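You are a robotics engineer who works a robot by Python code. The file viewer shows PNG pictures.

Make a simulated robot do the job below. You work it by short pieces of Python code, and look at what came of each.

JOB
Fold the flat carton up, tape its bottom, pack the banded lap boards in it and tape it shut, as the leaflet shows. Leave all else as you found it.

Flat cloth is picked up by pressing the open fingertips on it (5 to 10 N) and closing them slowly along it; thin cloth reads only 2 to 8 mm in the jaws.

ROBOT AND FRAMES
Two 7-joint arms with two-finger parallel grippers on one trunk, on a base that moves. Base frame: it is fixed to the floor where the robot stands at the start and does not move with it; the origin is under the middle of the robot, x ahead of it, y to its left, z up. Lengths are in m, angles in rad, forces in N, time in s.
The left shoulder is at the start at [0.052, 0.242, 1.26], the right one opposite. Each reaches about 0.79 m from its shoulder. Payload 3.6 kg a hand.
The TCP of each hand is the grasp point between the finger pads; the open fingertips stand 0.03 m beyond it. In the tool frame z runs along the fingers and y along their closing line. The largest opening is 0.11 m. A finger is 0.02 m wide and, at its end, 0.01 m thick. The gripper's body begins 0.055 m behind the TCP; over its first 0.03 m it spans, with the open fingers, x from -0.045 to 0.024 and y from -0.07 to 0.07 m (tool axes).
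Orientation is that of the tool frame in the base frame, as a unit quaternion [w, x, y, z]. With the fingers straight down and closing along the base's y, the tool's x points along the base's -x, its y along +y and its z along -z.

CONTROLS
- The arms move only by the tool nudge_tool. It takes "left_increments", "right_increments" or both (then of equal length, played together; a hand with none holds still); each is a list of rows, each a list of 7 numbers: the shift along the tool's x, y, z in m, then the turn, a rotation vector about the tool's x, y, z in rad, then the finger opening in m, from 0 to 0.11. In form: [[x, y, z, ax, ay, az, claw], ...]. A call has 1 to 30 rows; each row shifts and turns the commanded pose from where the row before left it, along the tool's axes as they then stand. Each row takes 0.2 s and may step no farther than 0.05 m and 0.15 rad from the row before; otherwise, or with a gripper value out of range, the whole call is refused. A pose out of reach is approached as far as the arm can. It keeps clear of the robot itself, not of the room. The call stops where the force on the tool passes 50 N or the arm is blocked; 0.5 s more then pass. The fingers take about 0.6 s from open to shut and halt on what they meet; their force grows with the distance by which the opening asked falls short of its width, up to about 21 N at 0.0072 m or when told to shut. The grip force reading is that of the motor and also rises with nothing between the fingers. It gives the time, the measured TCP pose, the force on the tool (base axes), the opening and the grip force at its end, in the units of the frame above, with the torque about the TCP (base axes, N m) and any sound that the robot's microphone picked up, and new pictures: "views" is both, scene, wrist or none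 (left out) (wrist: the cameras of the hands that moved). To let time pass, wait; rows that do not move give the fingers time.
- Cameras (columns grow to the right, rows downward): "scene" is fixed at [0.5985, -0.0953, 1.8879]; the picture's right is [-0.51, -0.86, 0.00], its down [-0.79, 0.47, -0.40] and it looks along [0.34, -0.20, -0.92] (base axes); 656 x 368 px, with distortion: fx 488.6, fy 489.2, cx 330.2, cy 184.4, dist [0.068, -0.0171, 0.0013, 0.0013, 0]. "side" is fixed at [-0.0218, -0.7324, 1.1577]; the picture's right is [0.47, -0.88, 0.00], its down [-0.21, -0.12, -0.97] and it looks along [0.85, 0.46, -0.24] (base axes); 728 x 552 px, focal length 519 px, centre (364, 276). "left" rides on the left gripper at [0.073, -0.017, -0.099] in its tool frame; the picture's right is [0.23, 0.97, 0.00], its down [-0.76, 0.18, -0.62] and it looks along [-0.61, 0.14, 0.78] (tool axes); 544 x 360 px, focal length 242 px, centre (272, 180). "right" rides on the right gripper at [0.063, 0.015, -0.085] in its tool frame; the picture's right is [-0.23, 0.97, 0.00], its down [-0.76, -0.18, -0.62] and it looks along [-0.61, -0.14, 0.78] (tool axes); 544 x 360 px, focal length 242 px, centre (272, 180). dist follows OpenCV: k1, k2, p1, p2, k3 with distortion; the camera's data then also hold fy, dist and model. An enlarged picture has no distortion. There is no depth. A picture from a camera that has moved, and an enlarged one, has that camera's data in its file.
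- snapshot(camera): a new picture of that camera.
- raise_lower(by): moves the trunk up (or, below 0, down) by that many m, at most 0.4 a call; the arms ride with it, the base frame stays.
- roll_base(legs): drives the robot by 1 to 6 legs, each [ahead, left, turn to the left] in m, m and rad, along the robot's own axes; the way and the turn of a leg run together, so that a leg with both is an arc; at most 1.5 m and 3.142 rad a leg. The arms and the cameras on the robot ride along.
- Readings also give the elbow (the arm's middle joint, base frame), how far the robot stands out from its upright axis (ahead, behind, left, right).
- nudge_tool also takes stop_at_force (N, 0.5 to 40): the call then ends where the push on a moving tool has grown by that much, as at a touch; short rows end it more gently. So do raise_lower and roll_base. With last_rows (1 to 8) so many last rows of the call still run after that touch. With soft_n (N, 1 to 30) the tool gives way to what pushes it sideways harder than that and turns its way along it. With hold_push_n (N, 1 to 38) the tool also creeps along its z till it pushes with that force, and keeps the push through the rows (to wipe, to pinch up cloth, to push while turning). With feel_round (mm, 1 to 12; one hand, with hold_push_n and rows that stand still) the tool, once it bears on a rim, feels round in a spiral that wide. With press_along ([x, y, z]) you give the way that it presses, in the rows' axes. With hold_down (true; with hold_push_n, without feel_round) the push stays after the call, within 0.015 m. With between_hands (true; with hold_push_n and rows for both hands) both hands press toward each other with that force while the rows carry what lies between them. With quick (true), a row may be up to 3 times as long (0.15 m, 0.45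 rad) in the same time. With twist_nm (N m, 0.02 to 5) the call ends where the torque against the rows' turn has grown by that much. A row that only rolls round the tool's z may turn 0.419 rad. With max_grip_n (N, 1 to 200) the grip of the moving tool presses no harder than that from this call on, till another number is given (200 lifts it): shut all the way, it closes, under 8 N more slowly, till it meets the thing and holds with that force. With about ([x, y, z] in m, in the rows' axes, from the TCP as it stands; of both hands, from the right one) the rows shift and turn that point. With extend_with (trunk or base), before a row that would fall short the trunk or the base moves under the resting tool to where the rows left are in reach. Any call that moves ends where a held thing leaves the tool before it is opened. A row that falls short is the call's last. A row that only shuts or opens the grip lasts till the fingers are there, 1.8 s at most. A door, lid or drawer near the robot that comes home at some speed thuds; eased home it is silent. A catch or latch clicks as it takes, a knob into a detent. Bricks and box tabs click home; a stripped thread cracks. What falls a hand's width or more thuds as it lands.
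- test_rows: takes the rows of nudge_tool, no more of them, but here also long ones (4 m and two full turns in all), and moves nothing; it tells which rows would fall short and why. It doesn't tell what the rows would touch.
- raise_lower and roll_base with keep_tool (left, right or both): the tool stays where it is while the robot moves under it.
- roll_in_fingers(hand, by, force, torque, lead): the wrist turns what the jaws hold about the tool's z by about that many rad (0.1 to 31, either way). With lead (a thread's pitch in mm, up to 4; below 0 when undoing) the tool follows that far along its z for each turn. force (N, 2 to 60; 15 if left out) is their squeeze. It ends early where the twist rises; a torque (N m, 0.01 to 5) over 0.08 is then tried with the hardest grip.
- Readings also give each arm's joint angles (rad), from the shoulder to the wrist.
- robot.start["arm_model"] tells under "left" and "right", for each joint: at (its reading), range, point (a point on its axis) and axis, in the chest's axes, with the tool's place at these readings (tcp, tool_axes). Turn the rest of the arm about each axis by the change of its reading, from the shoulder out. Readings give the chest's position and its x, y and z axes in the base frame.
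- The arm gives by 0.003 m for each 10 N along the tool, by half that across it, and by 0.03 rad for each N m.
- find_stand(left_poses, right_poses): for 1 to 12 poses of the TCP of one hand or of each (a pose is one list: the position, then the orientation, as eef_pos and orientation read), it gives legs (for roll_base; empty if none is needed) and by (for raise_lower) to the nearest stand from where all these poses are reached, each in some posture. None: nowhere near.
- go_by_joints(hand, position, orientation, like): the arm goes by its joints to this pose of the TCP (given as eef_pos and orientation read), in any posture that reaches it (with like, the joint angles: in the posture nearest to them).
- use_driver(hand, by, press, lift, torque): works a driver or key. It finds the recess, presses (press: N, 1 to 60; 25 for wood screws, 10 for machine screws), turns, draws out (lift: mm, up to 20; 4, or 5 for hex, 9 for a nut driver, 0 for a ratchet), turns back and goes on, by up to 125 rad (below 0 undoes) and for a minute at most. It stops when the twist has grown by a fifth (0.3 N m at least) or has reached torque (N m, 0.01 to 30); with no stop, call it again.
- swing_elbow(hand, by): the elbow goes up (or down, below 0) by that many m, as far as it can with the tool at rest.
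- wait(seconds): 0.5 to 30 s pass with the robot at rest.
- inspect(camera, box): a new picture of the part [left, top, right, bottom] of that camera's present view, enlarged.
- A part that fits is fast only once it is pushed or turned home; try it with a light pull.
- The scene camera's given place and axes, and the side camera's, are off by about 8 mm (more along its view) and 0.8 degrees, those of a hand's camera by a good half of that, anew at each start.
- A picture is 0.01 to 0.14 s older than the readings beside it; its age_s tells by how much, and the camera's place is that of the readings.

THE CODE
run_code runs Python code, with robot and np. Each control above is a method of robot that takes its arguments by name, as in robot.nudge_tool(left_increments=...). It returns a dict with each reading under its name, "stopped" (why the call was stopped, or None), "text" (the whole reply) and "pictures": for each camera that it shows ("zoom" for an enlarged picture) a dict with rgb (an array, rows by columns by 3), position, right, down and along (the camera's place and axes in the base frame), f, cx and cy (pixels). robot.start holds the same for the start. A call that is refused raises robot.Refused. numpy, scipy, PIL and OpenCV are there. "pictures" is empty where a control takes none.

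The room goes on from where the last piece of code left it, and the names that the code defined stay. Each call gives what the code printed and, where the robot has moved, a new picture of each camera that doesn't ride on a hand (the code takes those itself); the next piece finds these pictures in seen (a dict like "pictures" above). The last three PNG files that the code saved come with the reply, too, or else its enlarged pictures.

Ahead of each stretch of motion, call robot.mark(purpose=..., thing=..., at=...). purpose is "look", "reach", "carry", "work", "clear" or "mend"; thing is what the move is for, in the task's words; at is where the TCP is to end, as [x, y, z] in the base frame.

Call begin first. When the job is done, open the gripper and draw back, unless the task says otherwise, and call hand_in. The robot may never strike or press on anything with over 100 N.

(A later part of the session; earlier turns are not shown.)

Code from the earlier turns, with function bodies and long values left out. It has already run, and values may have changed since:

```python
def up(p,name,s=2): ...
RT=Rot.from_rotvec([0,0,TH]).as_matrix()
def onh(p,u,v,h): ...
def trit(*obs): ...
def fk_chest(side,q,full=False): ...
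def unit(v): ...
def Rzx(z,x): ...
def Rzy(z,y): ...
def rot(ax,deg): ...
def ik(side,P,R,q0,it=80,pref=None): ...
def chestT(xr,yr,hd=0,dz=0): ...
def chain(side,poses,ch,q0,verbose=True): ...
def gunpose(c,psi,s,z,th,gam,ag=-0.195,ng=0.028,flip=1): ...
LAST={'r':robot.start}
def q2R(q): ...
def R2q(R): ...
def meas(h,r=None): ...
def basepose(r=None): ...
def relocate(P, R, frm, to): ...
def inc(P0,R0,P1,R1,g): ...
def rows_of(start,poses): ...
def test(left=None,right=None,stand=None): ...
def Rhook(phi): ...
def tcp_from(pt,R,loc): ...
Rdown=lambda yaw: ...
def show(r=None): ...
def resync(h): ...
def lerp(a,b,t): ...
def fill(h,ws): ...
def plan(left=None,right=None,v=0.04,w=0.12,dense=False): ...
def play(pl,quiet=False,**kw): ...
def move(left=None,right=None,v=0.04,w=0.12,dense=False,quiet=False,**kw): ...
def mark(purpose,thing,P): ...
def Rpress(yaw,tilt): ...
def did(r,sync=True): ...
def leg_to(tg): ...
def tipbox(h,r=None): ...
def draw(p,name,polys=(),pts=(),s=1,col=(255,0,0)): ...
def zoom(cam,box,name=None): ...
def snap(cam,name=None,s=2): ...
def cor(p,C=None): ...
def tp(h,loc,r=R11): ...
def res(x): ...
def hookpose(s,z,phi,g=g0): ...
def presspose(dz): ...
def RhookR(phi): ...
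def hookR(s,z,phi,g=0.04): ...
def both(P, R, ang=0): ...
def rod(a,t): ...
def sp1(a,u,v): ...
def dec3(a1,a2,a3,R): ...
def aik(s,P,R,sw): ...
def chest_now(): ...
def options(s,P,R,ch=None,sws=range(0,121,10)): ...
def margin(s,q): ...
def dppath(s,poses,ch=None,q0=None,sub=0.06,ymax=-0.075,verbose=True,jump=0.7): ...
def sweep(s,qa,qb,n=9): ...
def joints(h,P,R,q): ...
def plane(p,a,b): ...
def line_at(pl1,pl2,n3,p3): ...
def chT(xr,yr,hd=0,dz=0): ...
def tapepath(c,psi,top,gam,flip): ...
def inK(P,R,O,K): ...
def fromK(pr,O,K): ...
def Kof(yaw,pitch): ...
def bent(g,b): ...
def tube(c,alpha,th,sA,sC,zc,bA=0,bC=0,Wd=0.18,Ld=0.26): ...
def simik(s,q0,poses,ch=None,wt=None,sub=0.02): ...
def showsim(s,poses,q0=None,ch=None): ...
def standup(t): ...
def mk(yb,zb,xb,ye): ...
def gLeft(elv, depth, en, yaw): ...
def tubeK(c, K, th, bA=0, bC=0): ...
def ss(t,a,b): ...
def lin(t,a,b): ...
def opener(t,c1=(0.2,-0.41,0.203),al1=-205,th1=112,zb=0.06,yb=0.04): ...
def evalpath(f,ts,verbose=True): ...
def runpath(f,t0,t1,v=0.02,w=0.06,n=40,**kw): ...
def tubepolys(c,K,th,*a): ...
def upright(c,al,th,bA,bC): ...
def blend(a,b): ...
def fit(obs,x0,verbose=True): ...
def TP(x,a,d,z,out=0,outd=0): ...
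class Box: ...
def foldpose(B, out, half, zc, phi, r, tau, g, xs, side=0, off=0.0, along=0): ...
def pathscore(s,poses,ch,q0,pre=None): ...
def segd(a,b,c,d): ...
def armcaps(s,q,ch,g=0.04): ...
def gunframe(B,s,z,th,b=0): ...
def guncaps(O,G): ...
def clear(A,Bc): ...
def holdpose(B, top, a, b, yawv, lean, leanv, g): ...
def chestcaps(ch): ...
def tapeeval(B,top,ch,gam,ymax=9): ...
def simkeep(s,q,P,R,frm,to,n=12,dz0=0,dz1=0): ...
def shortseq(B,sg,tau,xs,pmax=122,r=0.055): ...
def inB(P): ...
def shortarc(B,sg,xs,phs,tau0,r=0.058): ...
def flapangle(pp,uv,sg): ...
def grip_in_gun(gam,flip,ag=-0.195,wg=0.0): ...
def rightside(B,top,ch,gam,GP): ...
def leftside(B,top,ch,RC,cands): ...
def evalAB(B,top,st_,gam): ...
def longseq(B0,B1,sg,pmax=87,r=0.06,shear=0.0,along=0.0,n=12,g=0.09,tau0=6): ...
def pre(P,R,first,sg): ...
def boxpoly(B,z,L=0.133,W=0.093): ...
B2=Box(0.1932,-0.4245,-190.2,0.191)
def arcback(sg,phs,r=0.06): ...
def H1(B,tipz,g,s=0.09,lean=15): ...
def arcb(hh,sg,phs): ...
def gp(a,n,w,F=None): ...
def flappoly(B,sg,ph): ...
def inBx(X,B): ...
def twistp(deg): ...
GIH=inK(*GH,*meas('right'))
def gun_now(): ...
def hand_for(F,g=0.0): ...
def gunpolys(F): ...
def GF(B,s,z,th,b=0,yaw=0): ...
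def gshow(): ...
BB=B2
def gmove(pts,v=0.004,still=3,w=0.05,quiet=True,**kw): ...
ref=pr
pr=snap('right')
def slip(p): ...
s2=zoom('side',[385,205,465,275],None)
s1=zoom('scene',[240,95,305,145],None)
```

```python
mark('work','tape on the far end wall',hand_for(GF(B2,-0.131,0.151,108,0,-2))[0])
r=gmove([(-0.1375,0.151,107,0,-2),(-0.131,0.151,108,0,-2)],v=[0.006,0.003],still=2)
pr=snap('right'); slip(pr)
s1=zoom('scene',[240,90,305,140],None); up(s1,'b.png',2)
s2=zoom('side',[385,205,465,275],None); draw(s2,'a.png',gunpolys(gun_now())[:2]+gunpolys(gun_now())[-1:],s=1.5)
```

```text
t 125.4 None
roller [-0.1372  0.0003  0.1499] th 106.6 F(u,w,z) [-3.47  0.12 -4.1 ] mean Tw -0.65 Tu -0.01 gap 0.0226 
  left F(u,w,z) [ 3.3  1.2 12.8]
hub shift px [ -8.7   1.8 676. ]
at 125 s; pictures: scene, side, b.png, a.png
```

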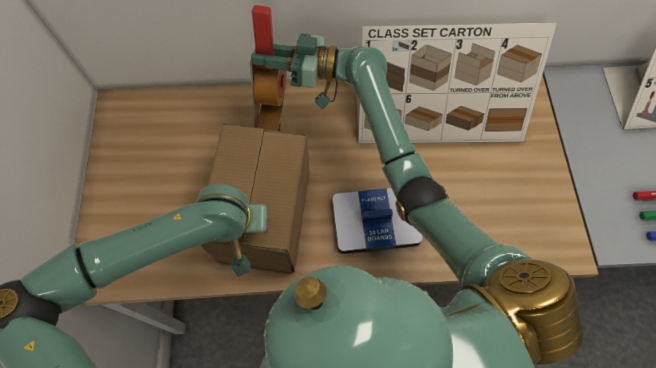

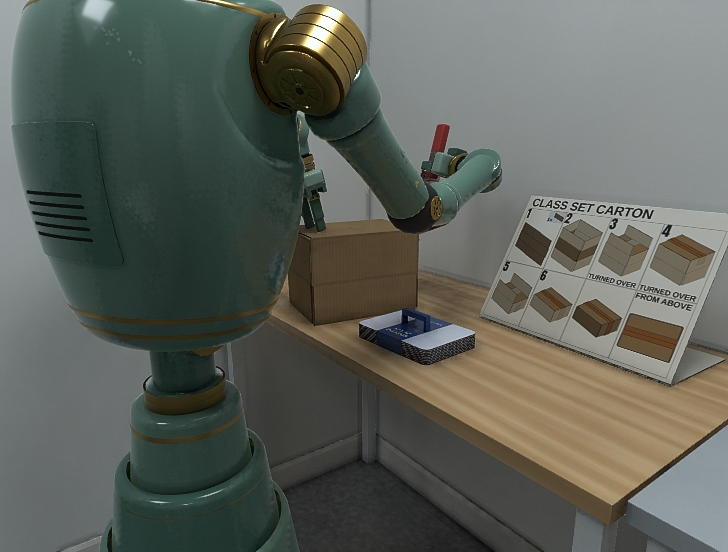

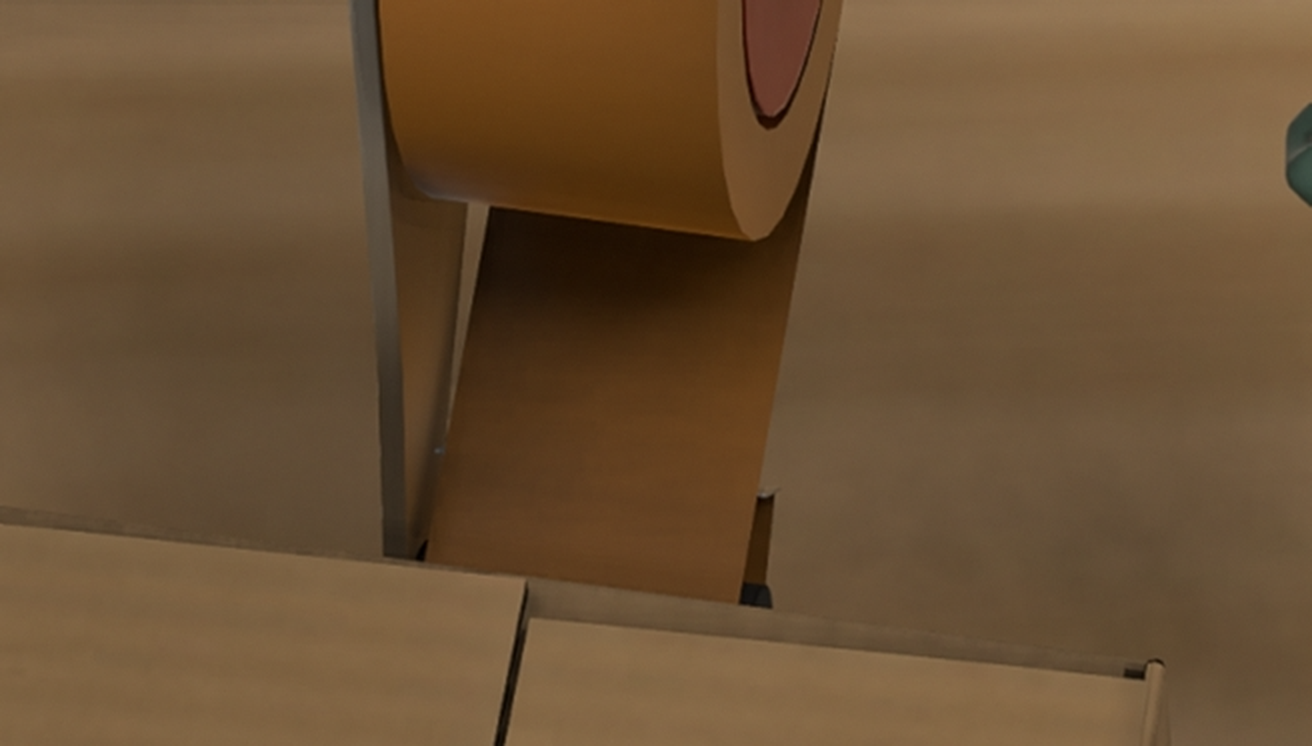

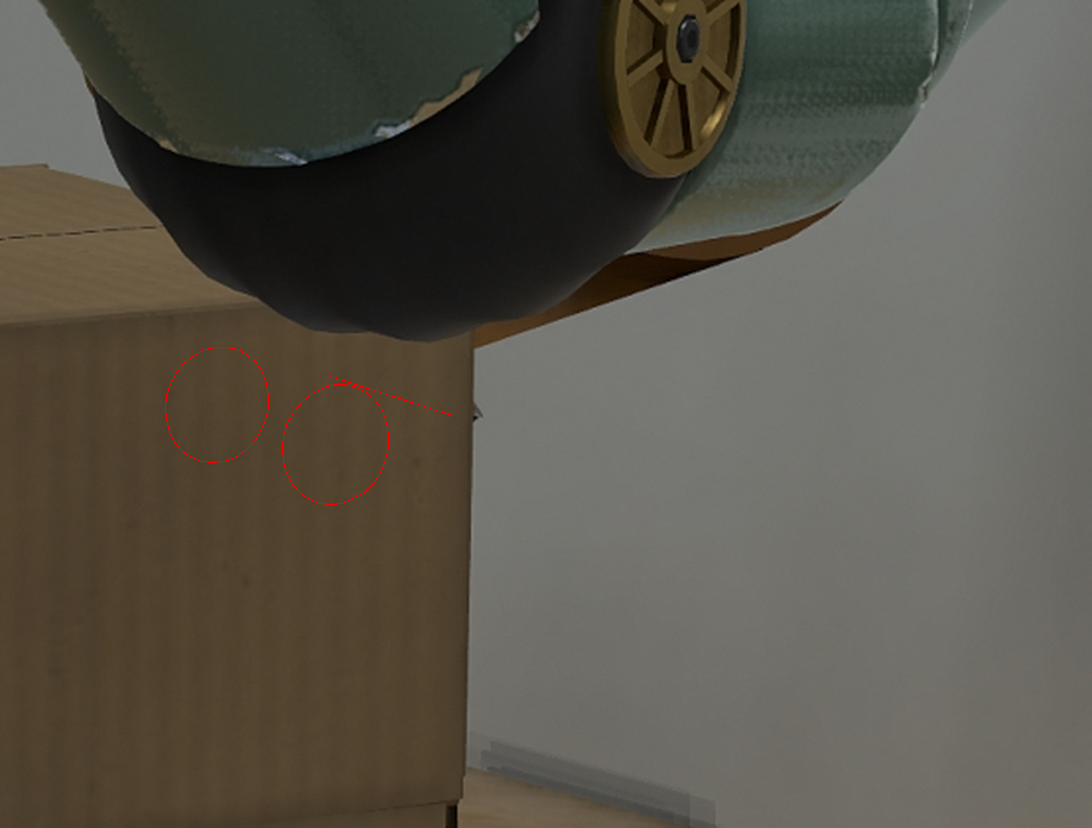

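```python
mark('work','tape up the far end wall',hand_for(GF(B2,-0.148,0.210,105,0,-2))[0])
r=gmove([(-0.1305,0.186,107,0,-2),(-0.143,0.193,106,0,-2),(-0.148,0.210,105,0,-2)],v=[0.006,0.005,0.006],still=2)
pr=snap('right'); slip(pr)
s1=zoom('scene',[235,90,300,140],None); up(s1,'b.png',2)
s2=zoom('side',[375,185,455,255],None); draw(s2,'a.png',gunpolys(gun_now())[:2]+gunpolys(gun_now())[-1:],s=1.5)
```

```text
t 128.4 None
roller [-0.147   0.001   0.2121] th 105.1 F(u,w,z) [ 0.1   0.08 -3.96] mean Tw 0.02 Tu 0.02 gap 0.0219 
  left F(u,w,z) [ 2.2  0.4 12. ]
hub shift px [  -2.1   -1.4 -434. ]
at 128 s; pictures: scene, side, b.png, a.png
```

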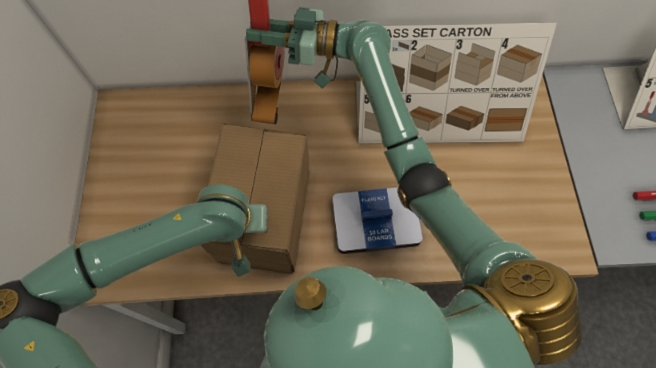

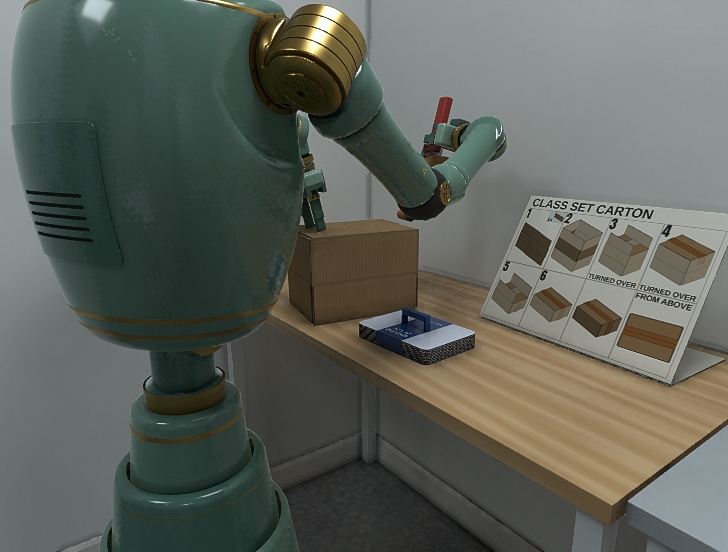

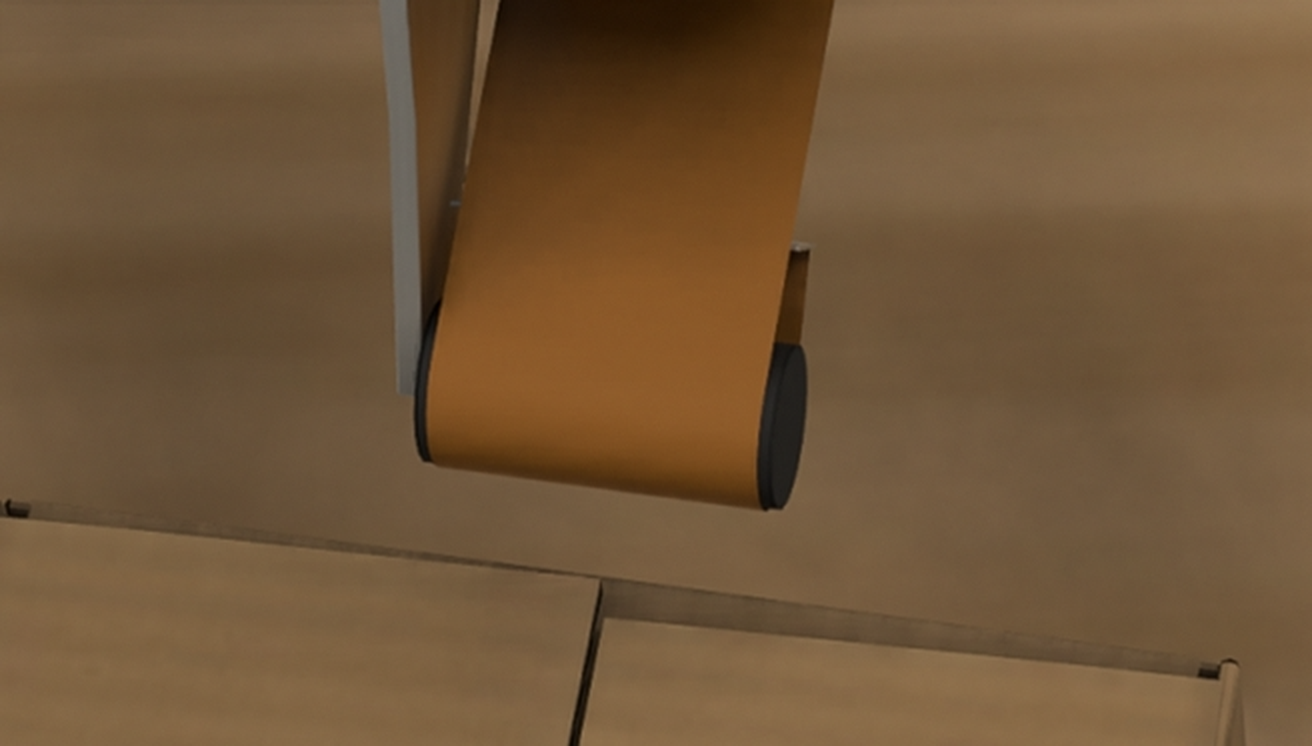

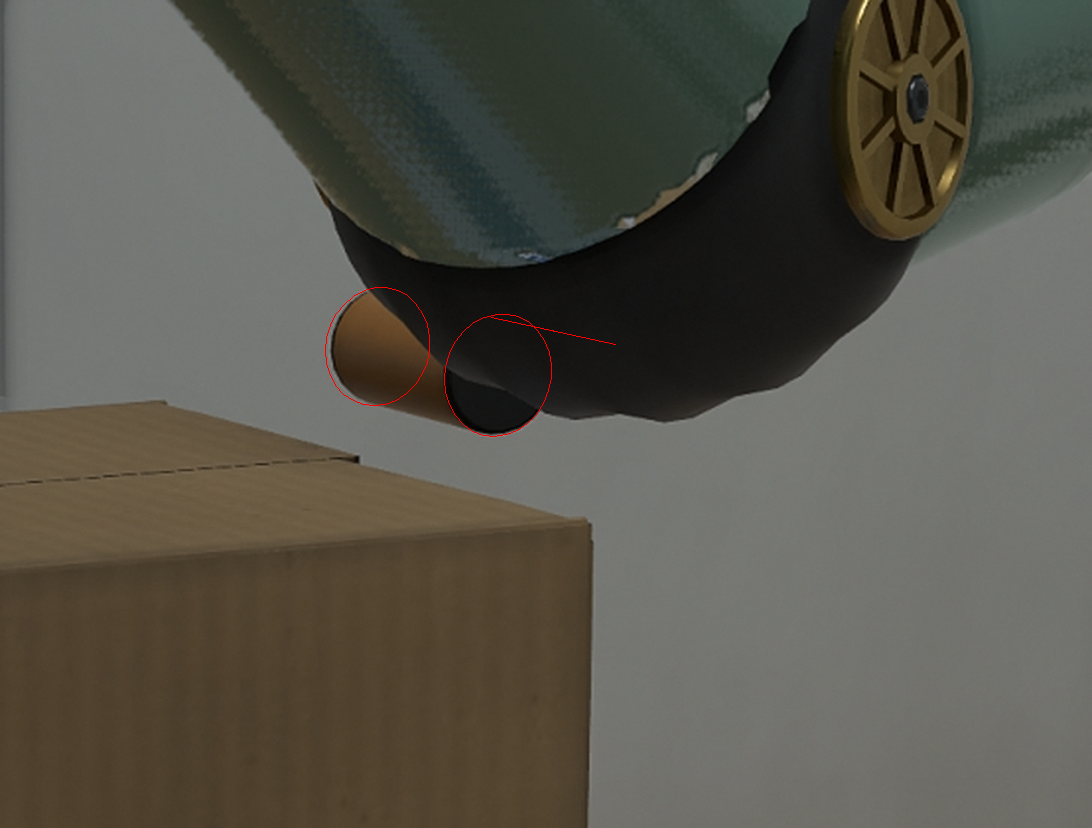

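```python
def hand_d(p):
    s,z,th,b,yaw,dl=p; P,R,g=hand_for(GF(BB,s,z,th,b,yaw)); return (P,R@rot([0,0,1],dl),0.0)
def gmove(pts,v=0.004,still=3,w=0.05,quiet=True,**kw):
    ws=[hand_d(tuple(p)+(0,)*(6-len(p))) for p in pts]
    pl_=plan(right=ws,v=v,w=w,dense=True); pl_['right']+=[pl_['right'][-1]]*still
    r=play(pl_,quiet=quiet,**kw); print('t',r['time_s'],r['stopped']); gshow()
    f=RT.T@np.array(r.get('left_mean force') or r['left_force']); print('  left F(u,w,z)',np.round([f@BB.u,f@BB.w,f[2]],1),'qR',np.round(r['right_joint angles'],2))
    for l in r['text'].split('\n'):
        if 'sound' in l or 'heard' in l: print(l)
    return r
pts=[(-0.151,0.175,111,0,-2,0),(-0.148,0.150,116,0,-2,0),(-0.143,0.149,116,0,-2,1),(-0.143,0.149,116,0,-2,13)]
o=showsim('right',[hand_d(p) for p in pts])
mark('mend','tape on the far end wall',hand_d(pts[-1])[0])
r=gmove(pts,v=[0.02,0.015,0.004,0.004],w=0.05,still=2)
pr=snap('right','c.png'); slip(pr)
s1=zoom('scene',[240,90,305,140],None); up(s1,'b.png',2)
```

```text
r [ 0.98  0.09  0.07  0.91  1.81 -1.27 -0.6 ] m 0.49 elb [ 0.12 -0.75  0.31] wr [ 0.39 -0.66  0.34] err 0.000
r [ 1.03  0.08  0.11  0.7   1.86 -1.29 -0.69] m 0.49 elb [ 0.13 -0.74  0.32] wr [ 0.4  -0.67  0.31] err 0.000
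r [ 1.    0.08  0.1   0.75  1.85 -1.28 -0.65] m 0.48 elb [ 0.12 -0.74  0.31] wr [ 0.4  -0.67  0.31] err 0.000
r [ 1.    0.09  0.09  0.75  1.86 -1.28 -0.44] m 0.49 elb [ 0.12 -0.75  0.31] wr [ 0.4  -0.67  0.31] err 0.000
t 131.2 None
roller [-0.1134  0.0021  0.1751] th 127.5 F(u,w,z) [-4.66 -0.08 -3.57] mean Tw -0.82 Tu 0.02 gap 0.0264 
  left F(u,w,z) [ 3.2  1.2 12.3] qR [ 1.    0.09  0.08  0.76  1.86 -1.27 -0.46]
heard: rip
hub shift px [-35.3   9.8 700. ]
at 131 s; pictures: scene, side, c.png, b.png
```

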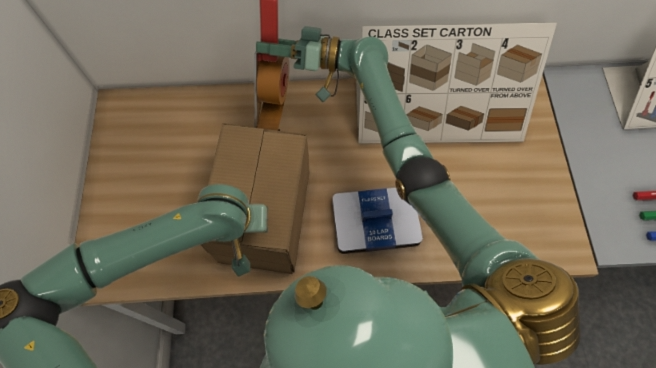

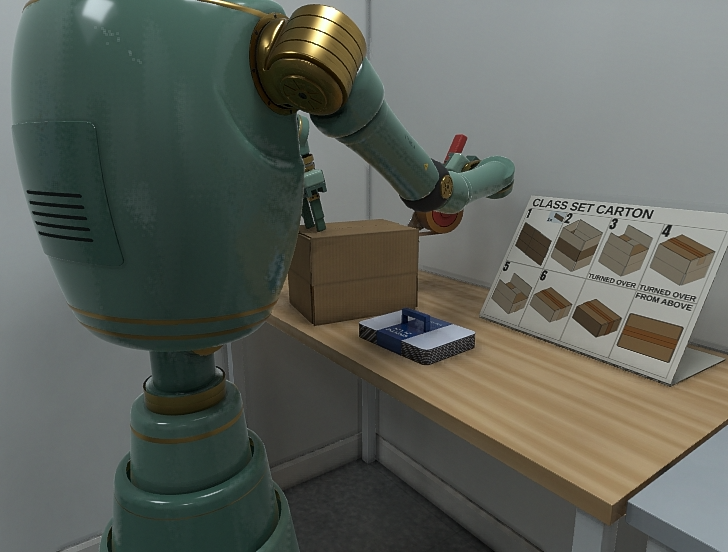

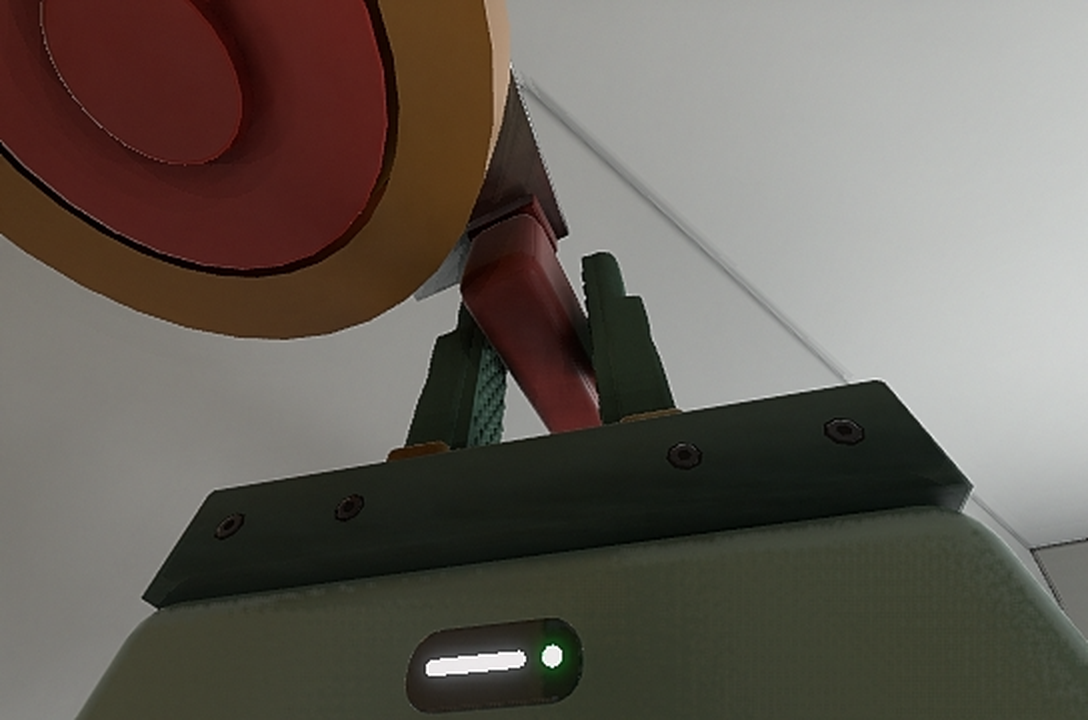

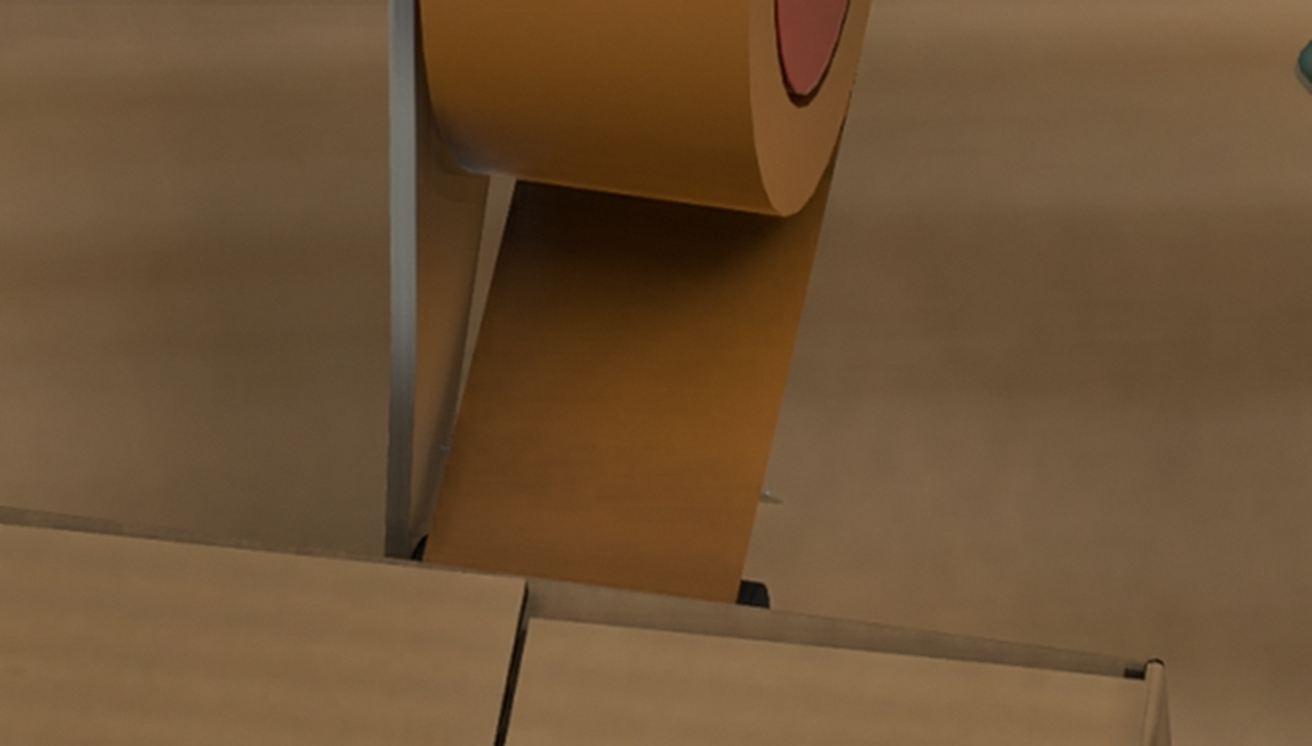

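```python
from scipy.optimize import brentq
def delta_gap(g): return 0.0 if g<=0.0223 else np.degrees(brentq(lambda d:0.0221/np.cos(d)+0.02*np.tan(d)-g,0,1.0))
def gun_true(sign=1):
    P,R=meas('right'); R=R@rot([0,0,1],-sign*delta_gap(LAST['r']['right_finger_gap'])); return P+R@GIH[0],R@GIH[1]
def gtrue(sign=1):
    F=gun_true(sign); G=F[1]; print('  true roller',inBx(F[0],BB),'th %.1f'%np.degrees(np.arctan2(-G[2,0],-G[:,0]@BB.u)),'delta %.1f'%delta_gap(LAST['r']['right_finger_gap'])); return F
gtrue()
mark('work','tape up the far end wall',hand_d((-0.143,0.168,112,0,-2,18))[0])
r=gmove([(-0.143,0.168,112,0,-2,18)],v=0.005,still=2); F=gtrue()
s2=zoom('side',[385,165,485,265],None); draw(s2,'a.png',gunpolys(F),s=1.5)
s1=zoom('scene',[240,90,305,140],None); up(s1,'b.png',2)
```

```text
true roller [-0.1417  0.0009  0.1509] th 116.5 delta 11.0
t 132.8 None
roller [-0.102   0.002   0.2029] th 128.2 F(u,w,z) [-4.66 -0.39 -4.19] mean Tw -0.89 Tu 0.11 gap 0.0287 
  left F(u,w,z) [ 3.3  0.7 12.1] qR [ 0.96  0.09  0.04  0.92  1.82 -1.26 -0.3 ]
heard: rip
  true roller [-0.144   0.0005  0.1691] th 112.3 delta 15.9
at 133 s; pictures: scene, side, a.png, b.png
```

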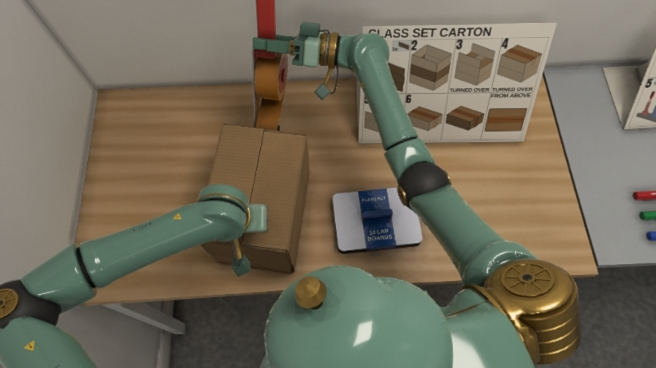

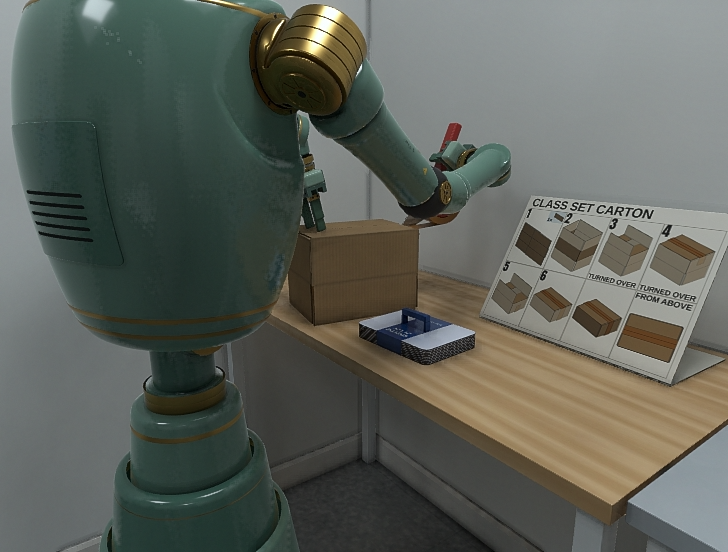

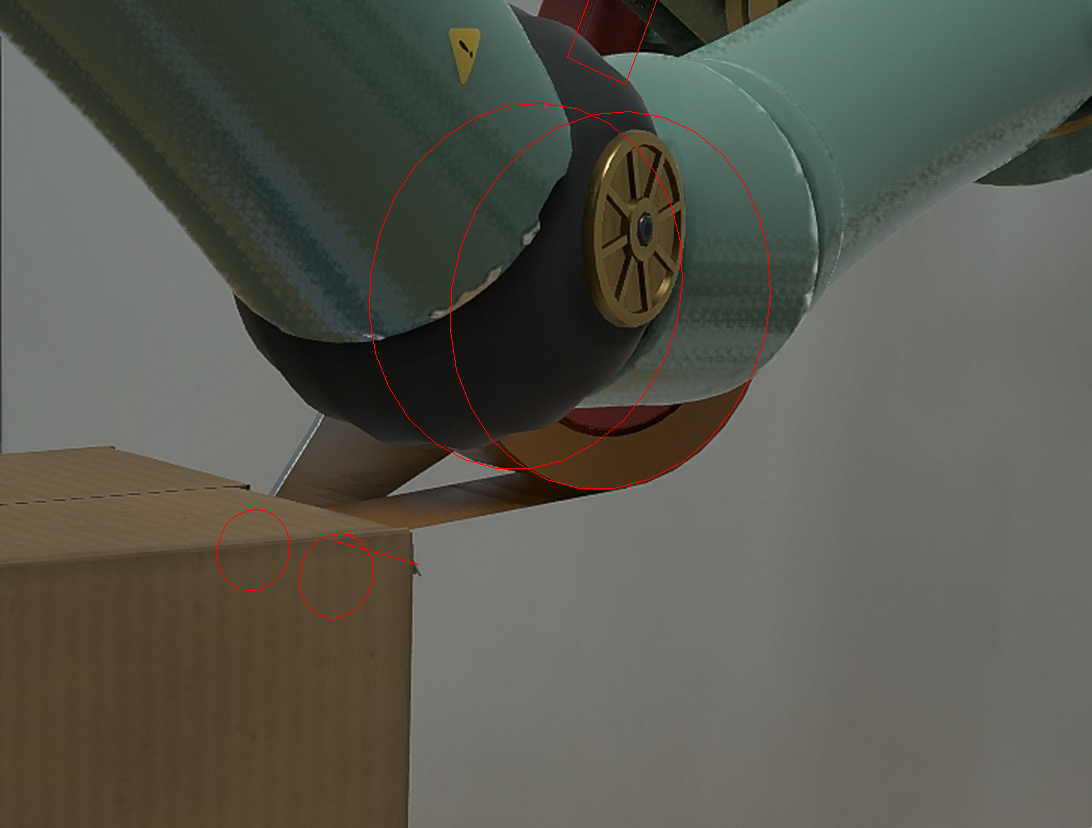

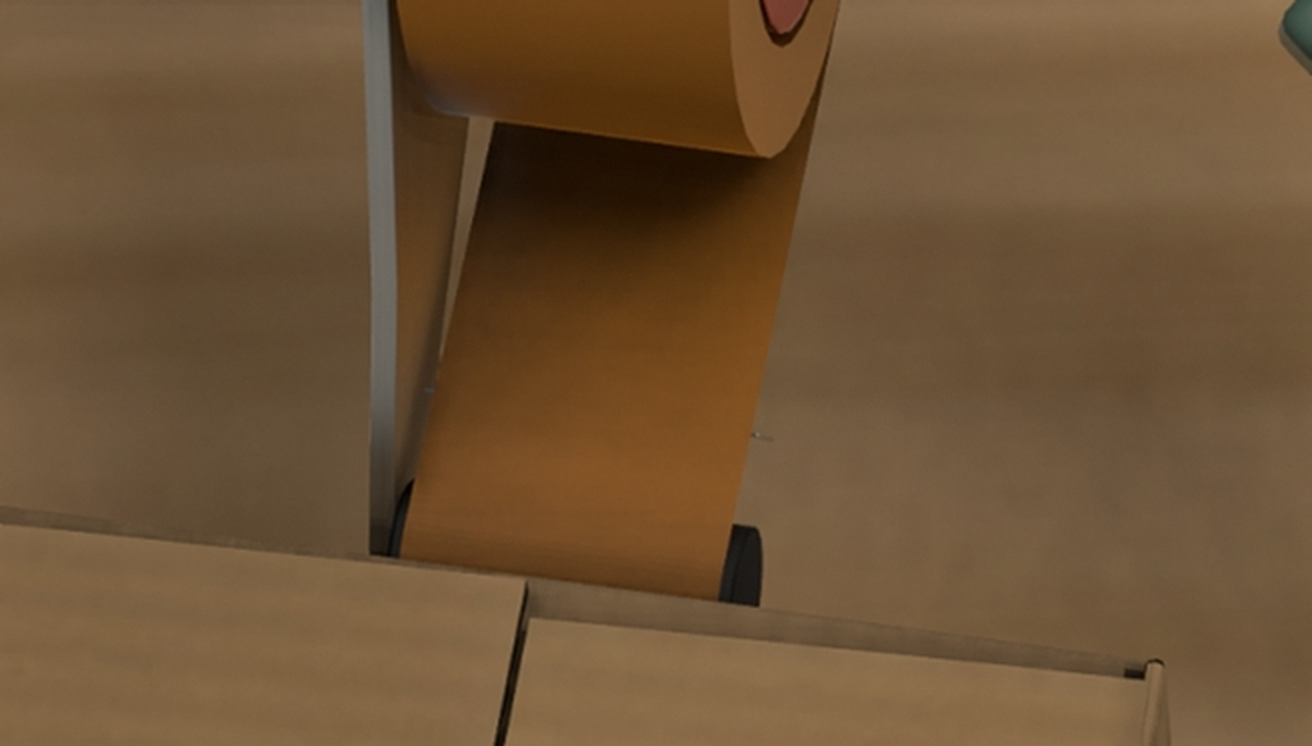

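```python
pts=[(-0.143,0.191,108,0,-2,20),(-0.1405,0.2000,108,0,-2,16),(-0.139,0.2008,106,0,-2,4),(-0.131,0.2036,100,0,-1,1),(-0.112,0.2034,95,0,0,0)]
mark('work','tape over the far edge onto the bottom seam',hand_d(pts[-1])[0])
r=gmove(pts,v=0.006,w=0.06,still=2); F=gtrue()
s2=zoom('side',[345,150,465,270],None); draw(s2,'a.png',gunpolys(F)[:2],s=1.5)
s1=zoom('scene',[215,90,315,165],None); up(s1,'b.png',2)
```

```text
t 137.7 None
roller [-0.1169  0.0008  0.2068] th 93.6 F(u,w,z) [-4.73 -0.8   3.07] mean Tw -0.75 Tu 0.02 gap 0.0244 
  left F(u,w,z) [ 1.8  1.  12. ] qR [ 0.78  0.06 -0.04  1.46  1.64 -1.25 -0.49]
heard: rip, rip
  true roller [-0.1377  0.0007  0.2036] th 87.4 delta 6.2
at 138 s; pictures: scene, side, a.png, b.png
```

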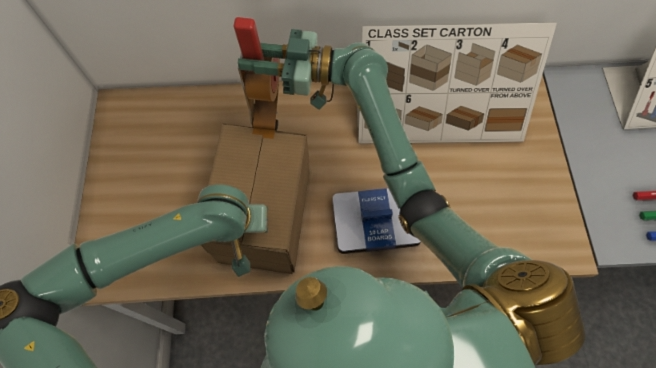

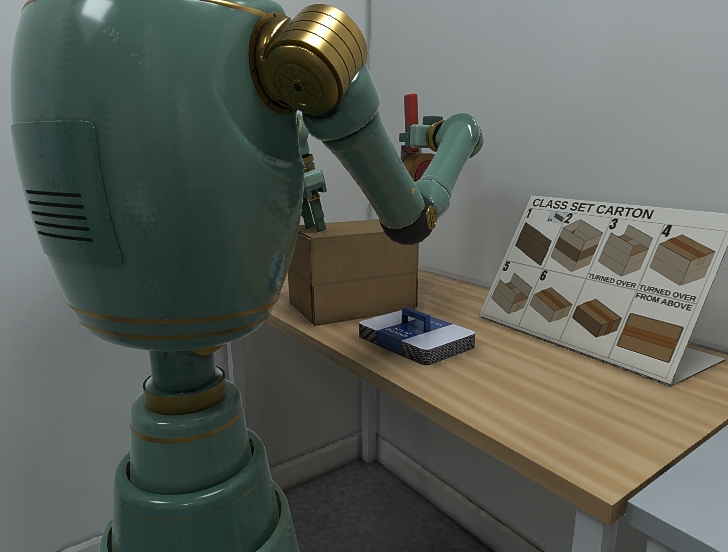

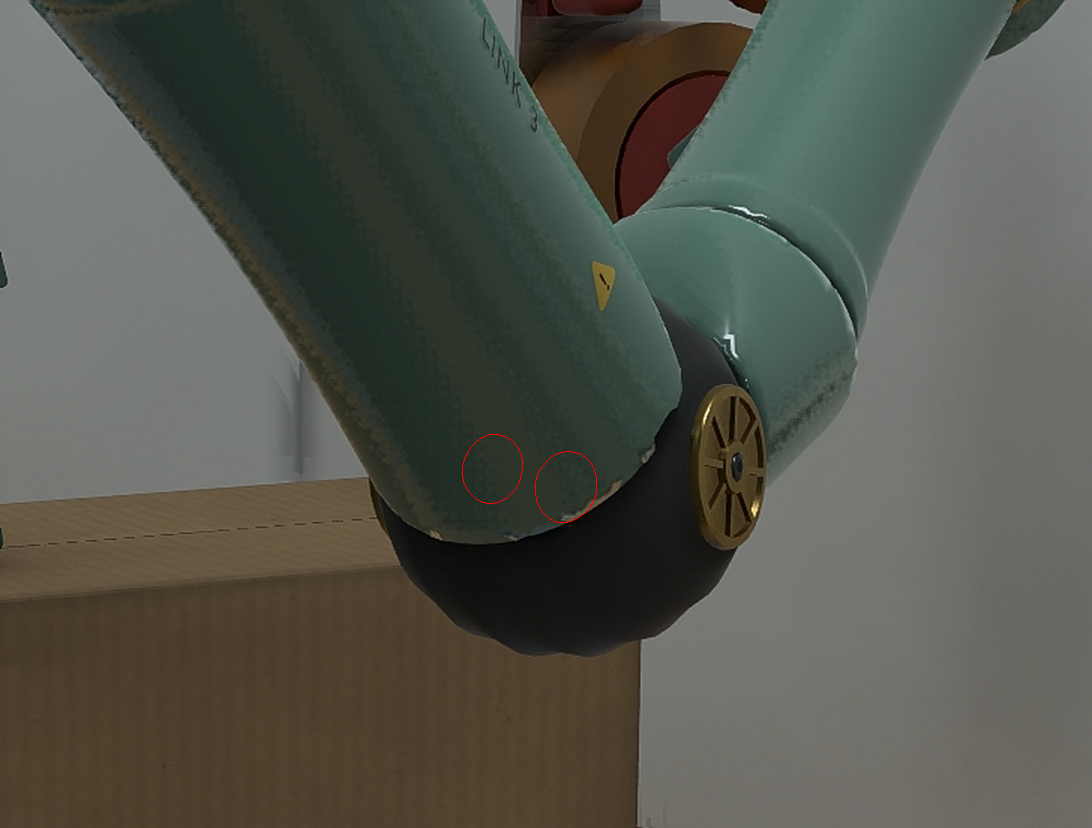

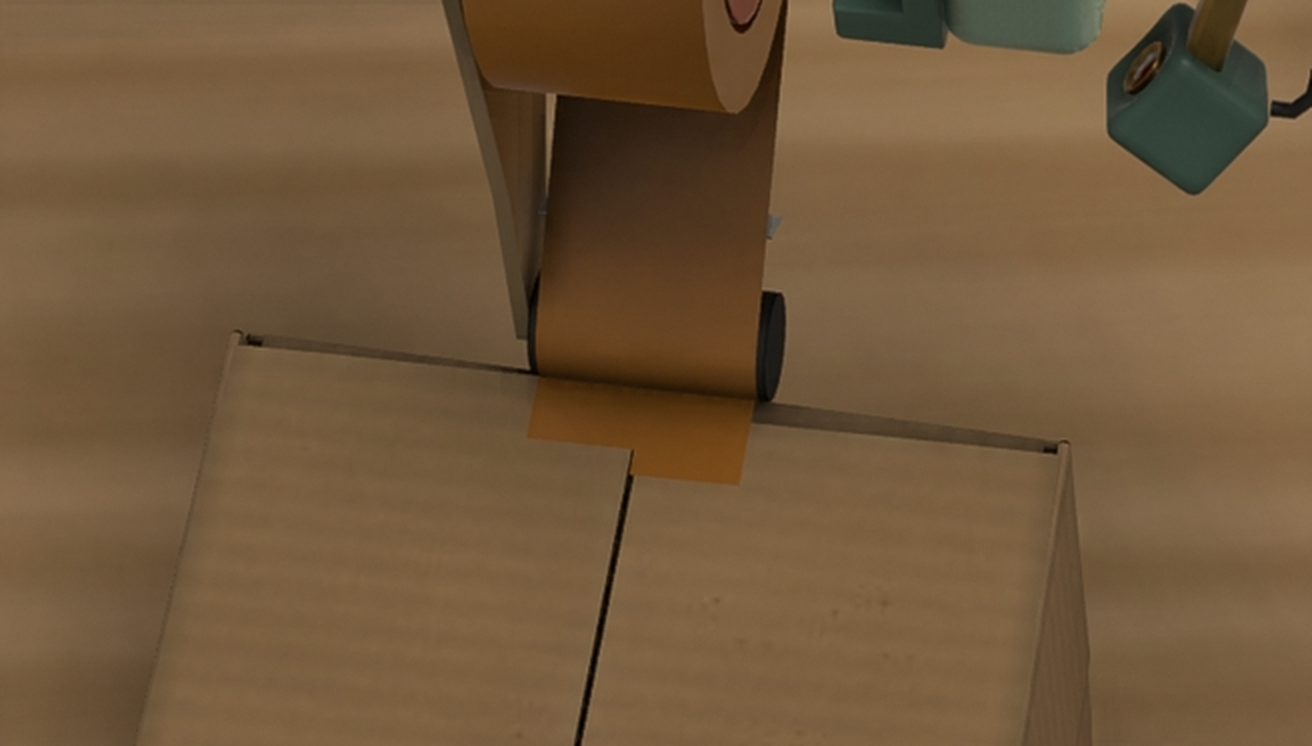

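```python
pts=[(-0.128,0.2050,90.5,0,0,0),(-0.119,0.2037,91,0,0,0),(-0.095,0.2034,92,0,0,0)]
mark('work','tape along the bottom seam',hand_d(pts[-1])[0])
r=gmove(pts,v=[0.003,0.004,0.007],w=0.04,still=2); F=gtrue()
s1=zoom('scene',[215,90,315,175],None); draw(s1,'b.png',gunpolys(F)[:2],s=2)
```

```text
t 139.6 None
roller [-0.1016  0.0003  0.2049] th 90.3 F(u,w,z) [-4.51 -0.12  1.87] mean Tw -0.83 Tu 0.02 gap 0.0262 
  left F(u,w,z) [ 1.5  0.6 12.1] qR [ 0.72  0.04 -0.05  1.59  1.58 -1.25 -0.47]
  true roller [-0.1372  0.0002  0.2027] th 79.7 delta 10.5
at 140 s; pictures: scene, side, b.png
```

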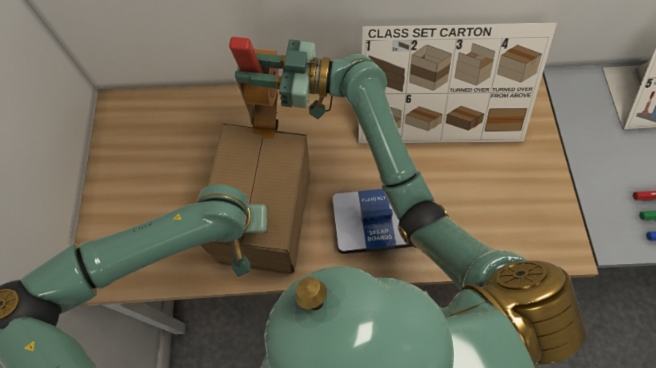

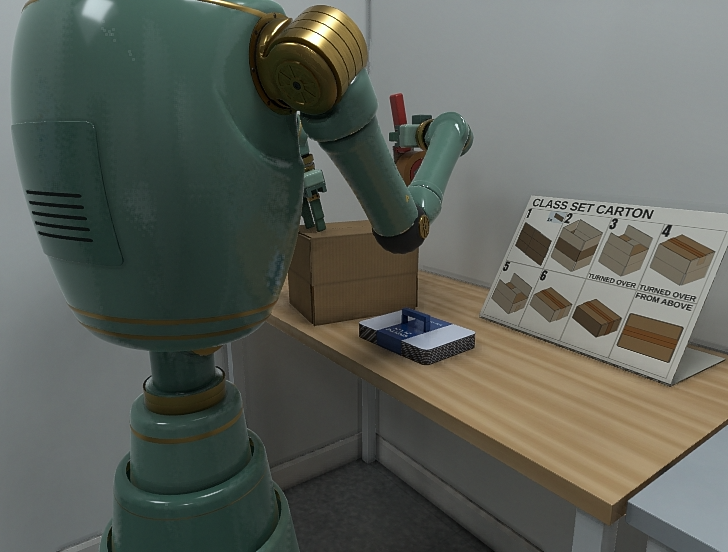

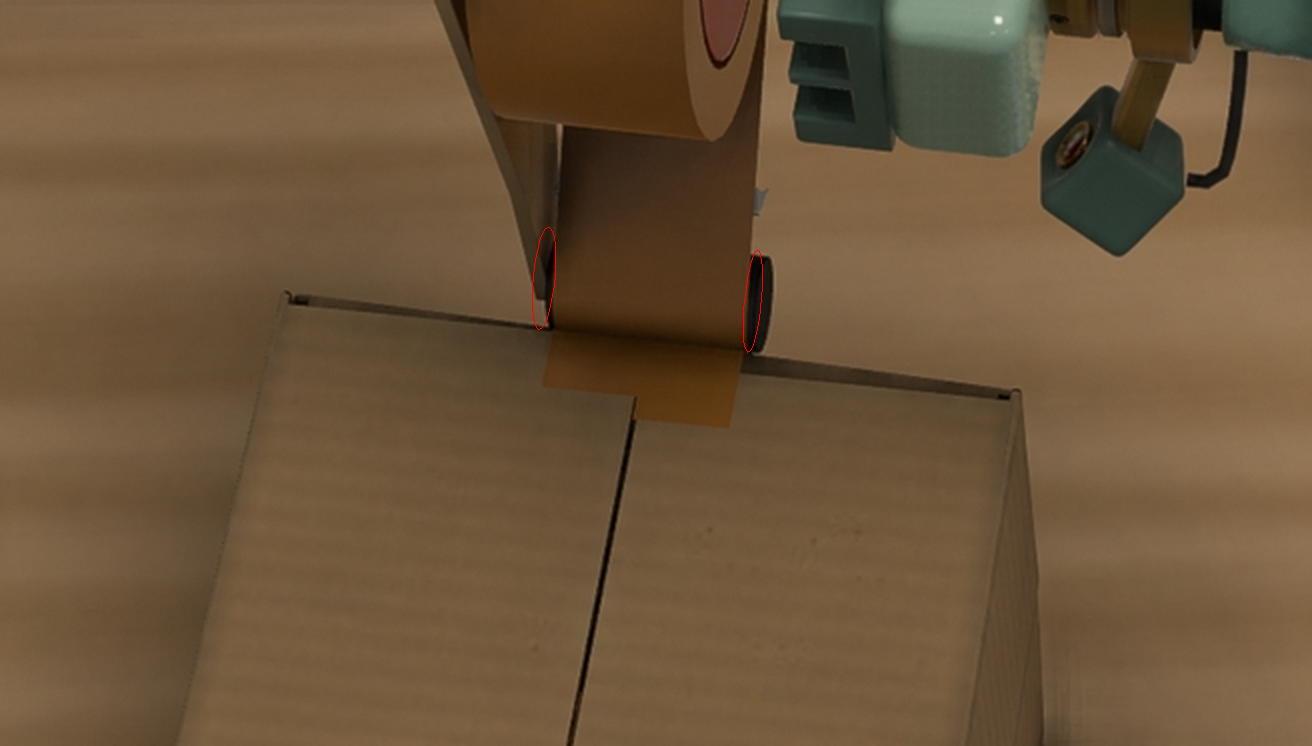

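```python
pts=[(-0.132,0.2062,81,0,0,0),(-0.121,0.2060,81,0,0,0),(-0.117,0.2030,81,0,0,0)]
mark('mend','tape along the bottom seam',hand_d(pts[-1])[0])
r=gmove(pts,v=[0.003,0.004,0.002],w=0.06,still=2); F=gtrue()
s1=zoom('scene',[215,90,315,175],None); draw(s1,'b.png',gunpolys(F)[:2],s=2); pr=snap('right','a.png'); slip(pr)
```

```text
t 141.9 None
roller [-0.1228  0.0015  0.2065] th 79.6 F(u,w,z) [-3.65 -0.93  1.99] mean Tw -0.72 Tu 0.05 gap 0.0236 
  left F(u,w,z) [ 1.6  0.6 11.9] qR [ 0.69  0.04 -0.08  1.66  1.55 -1.24 -0.61]
  true roller [-0.1368  0.0015  0.2075] th 75.4 delta 4.1
hub shift px [  -27.3    -5.7 -3440. ]
at 142 s; pictures: scene, side, b.png, a.png
```

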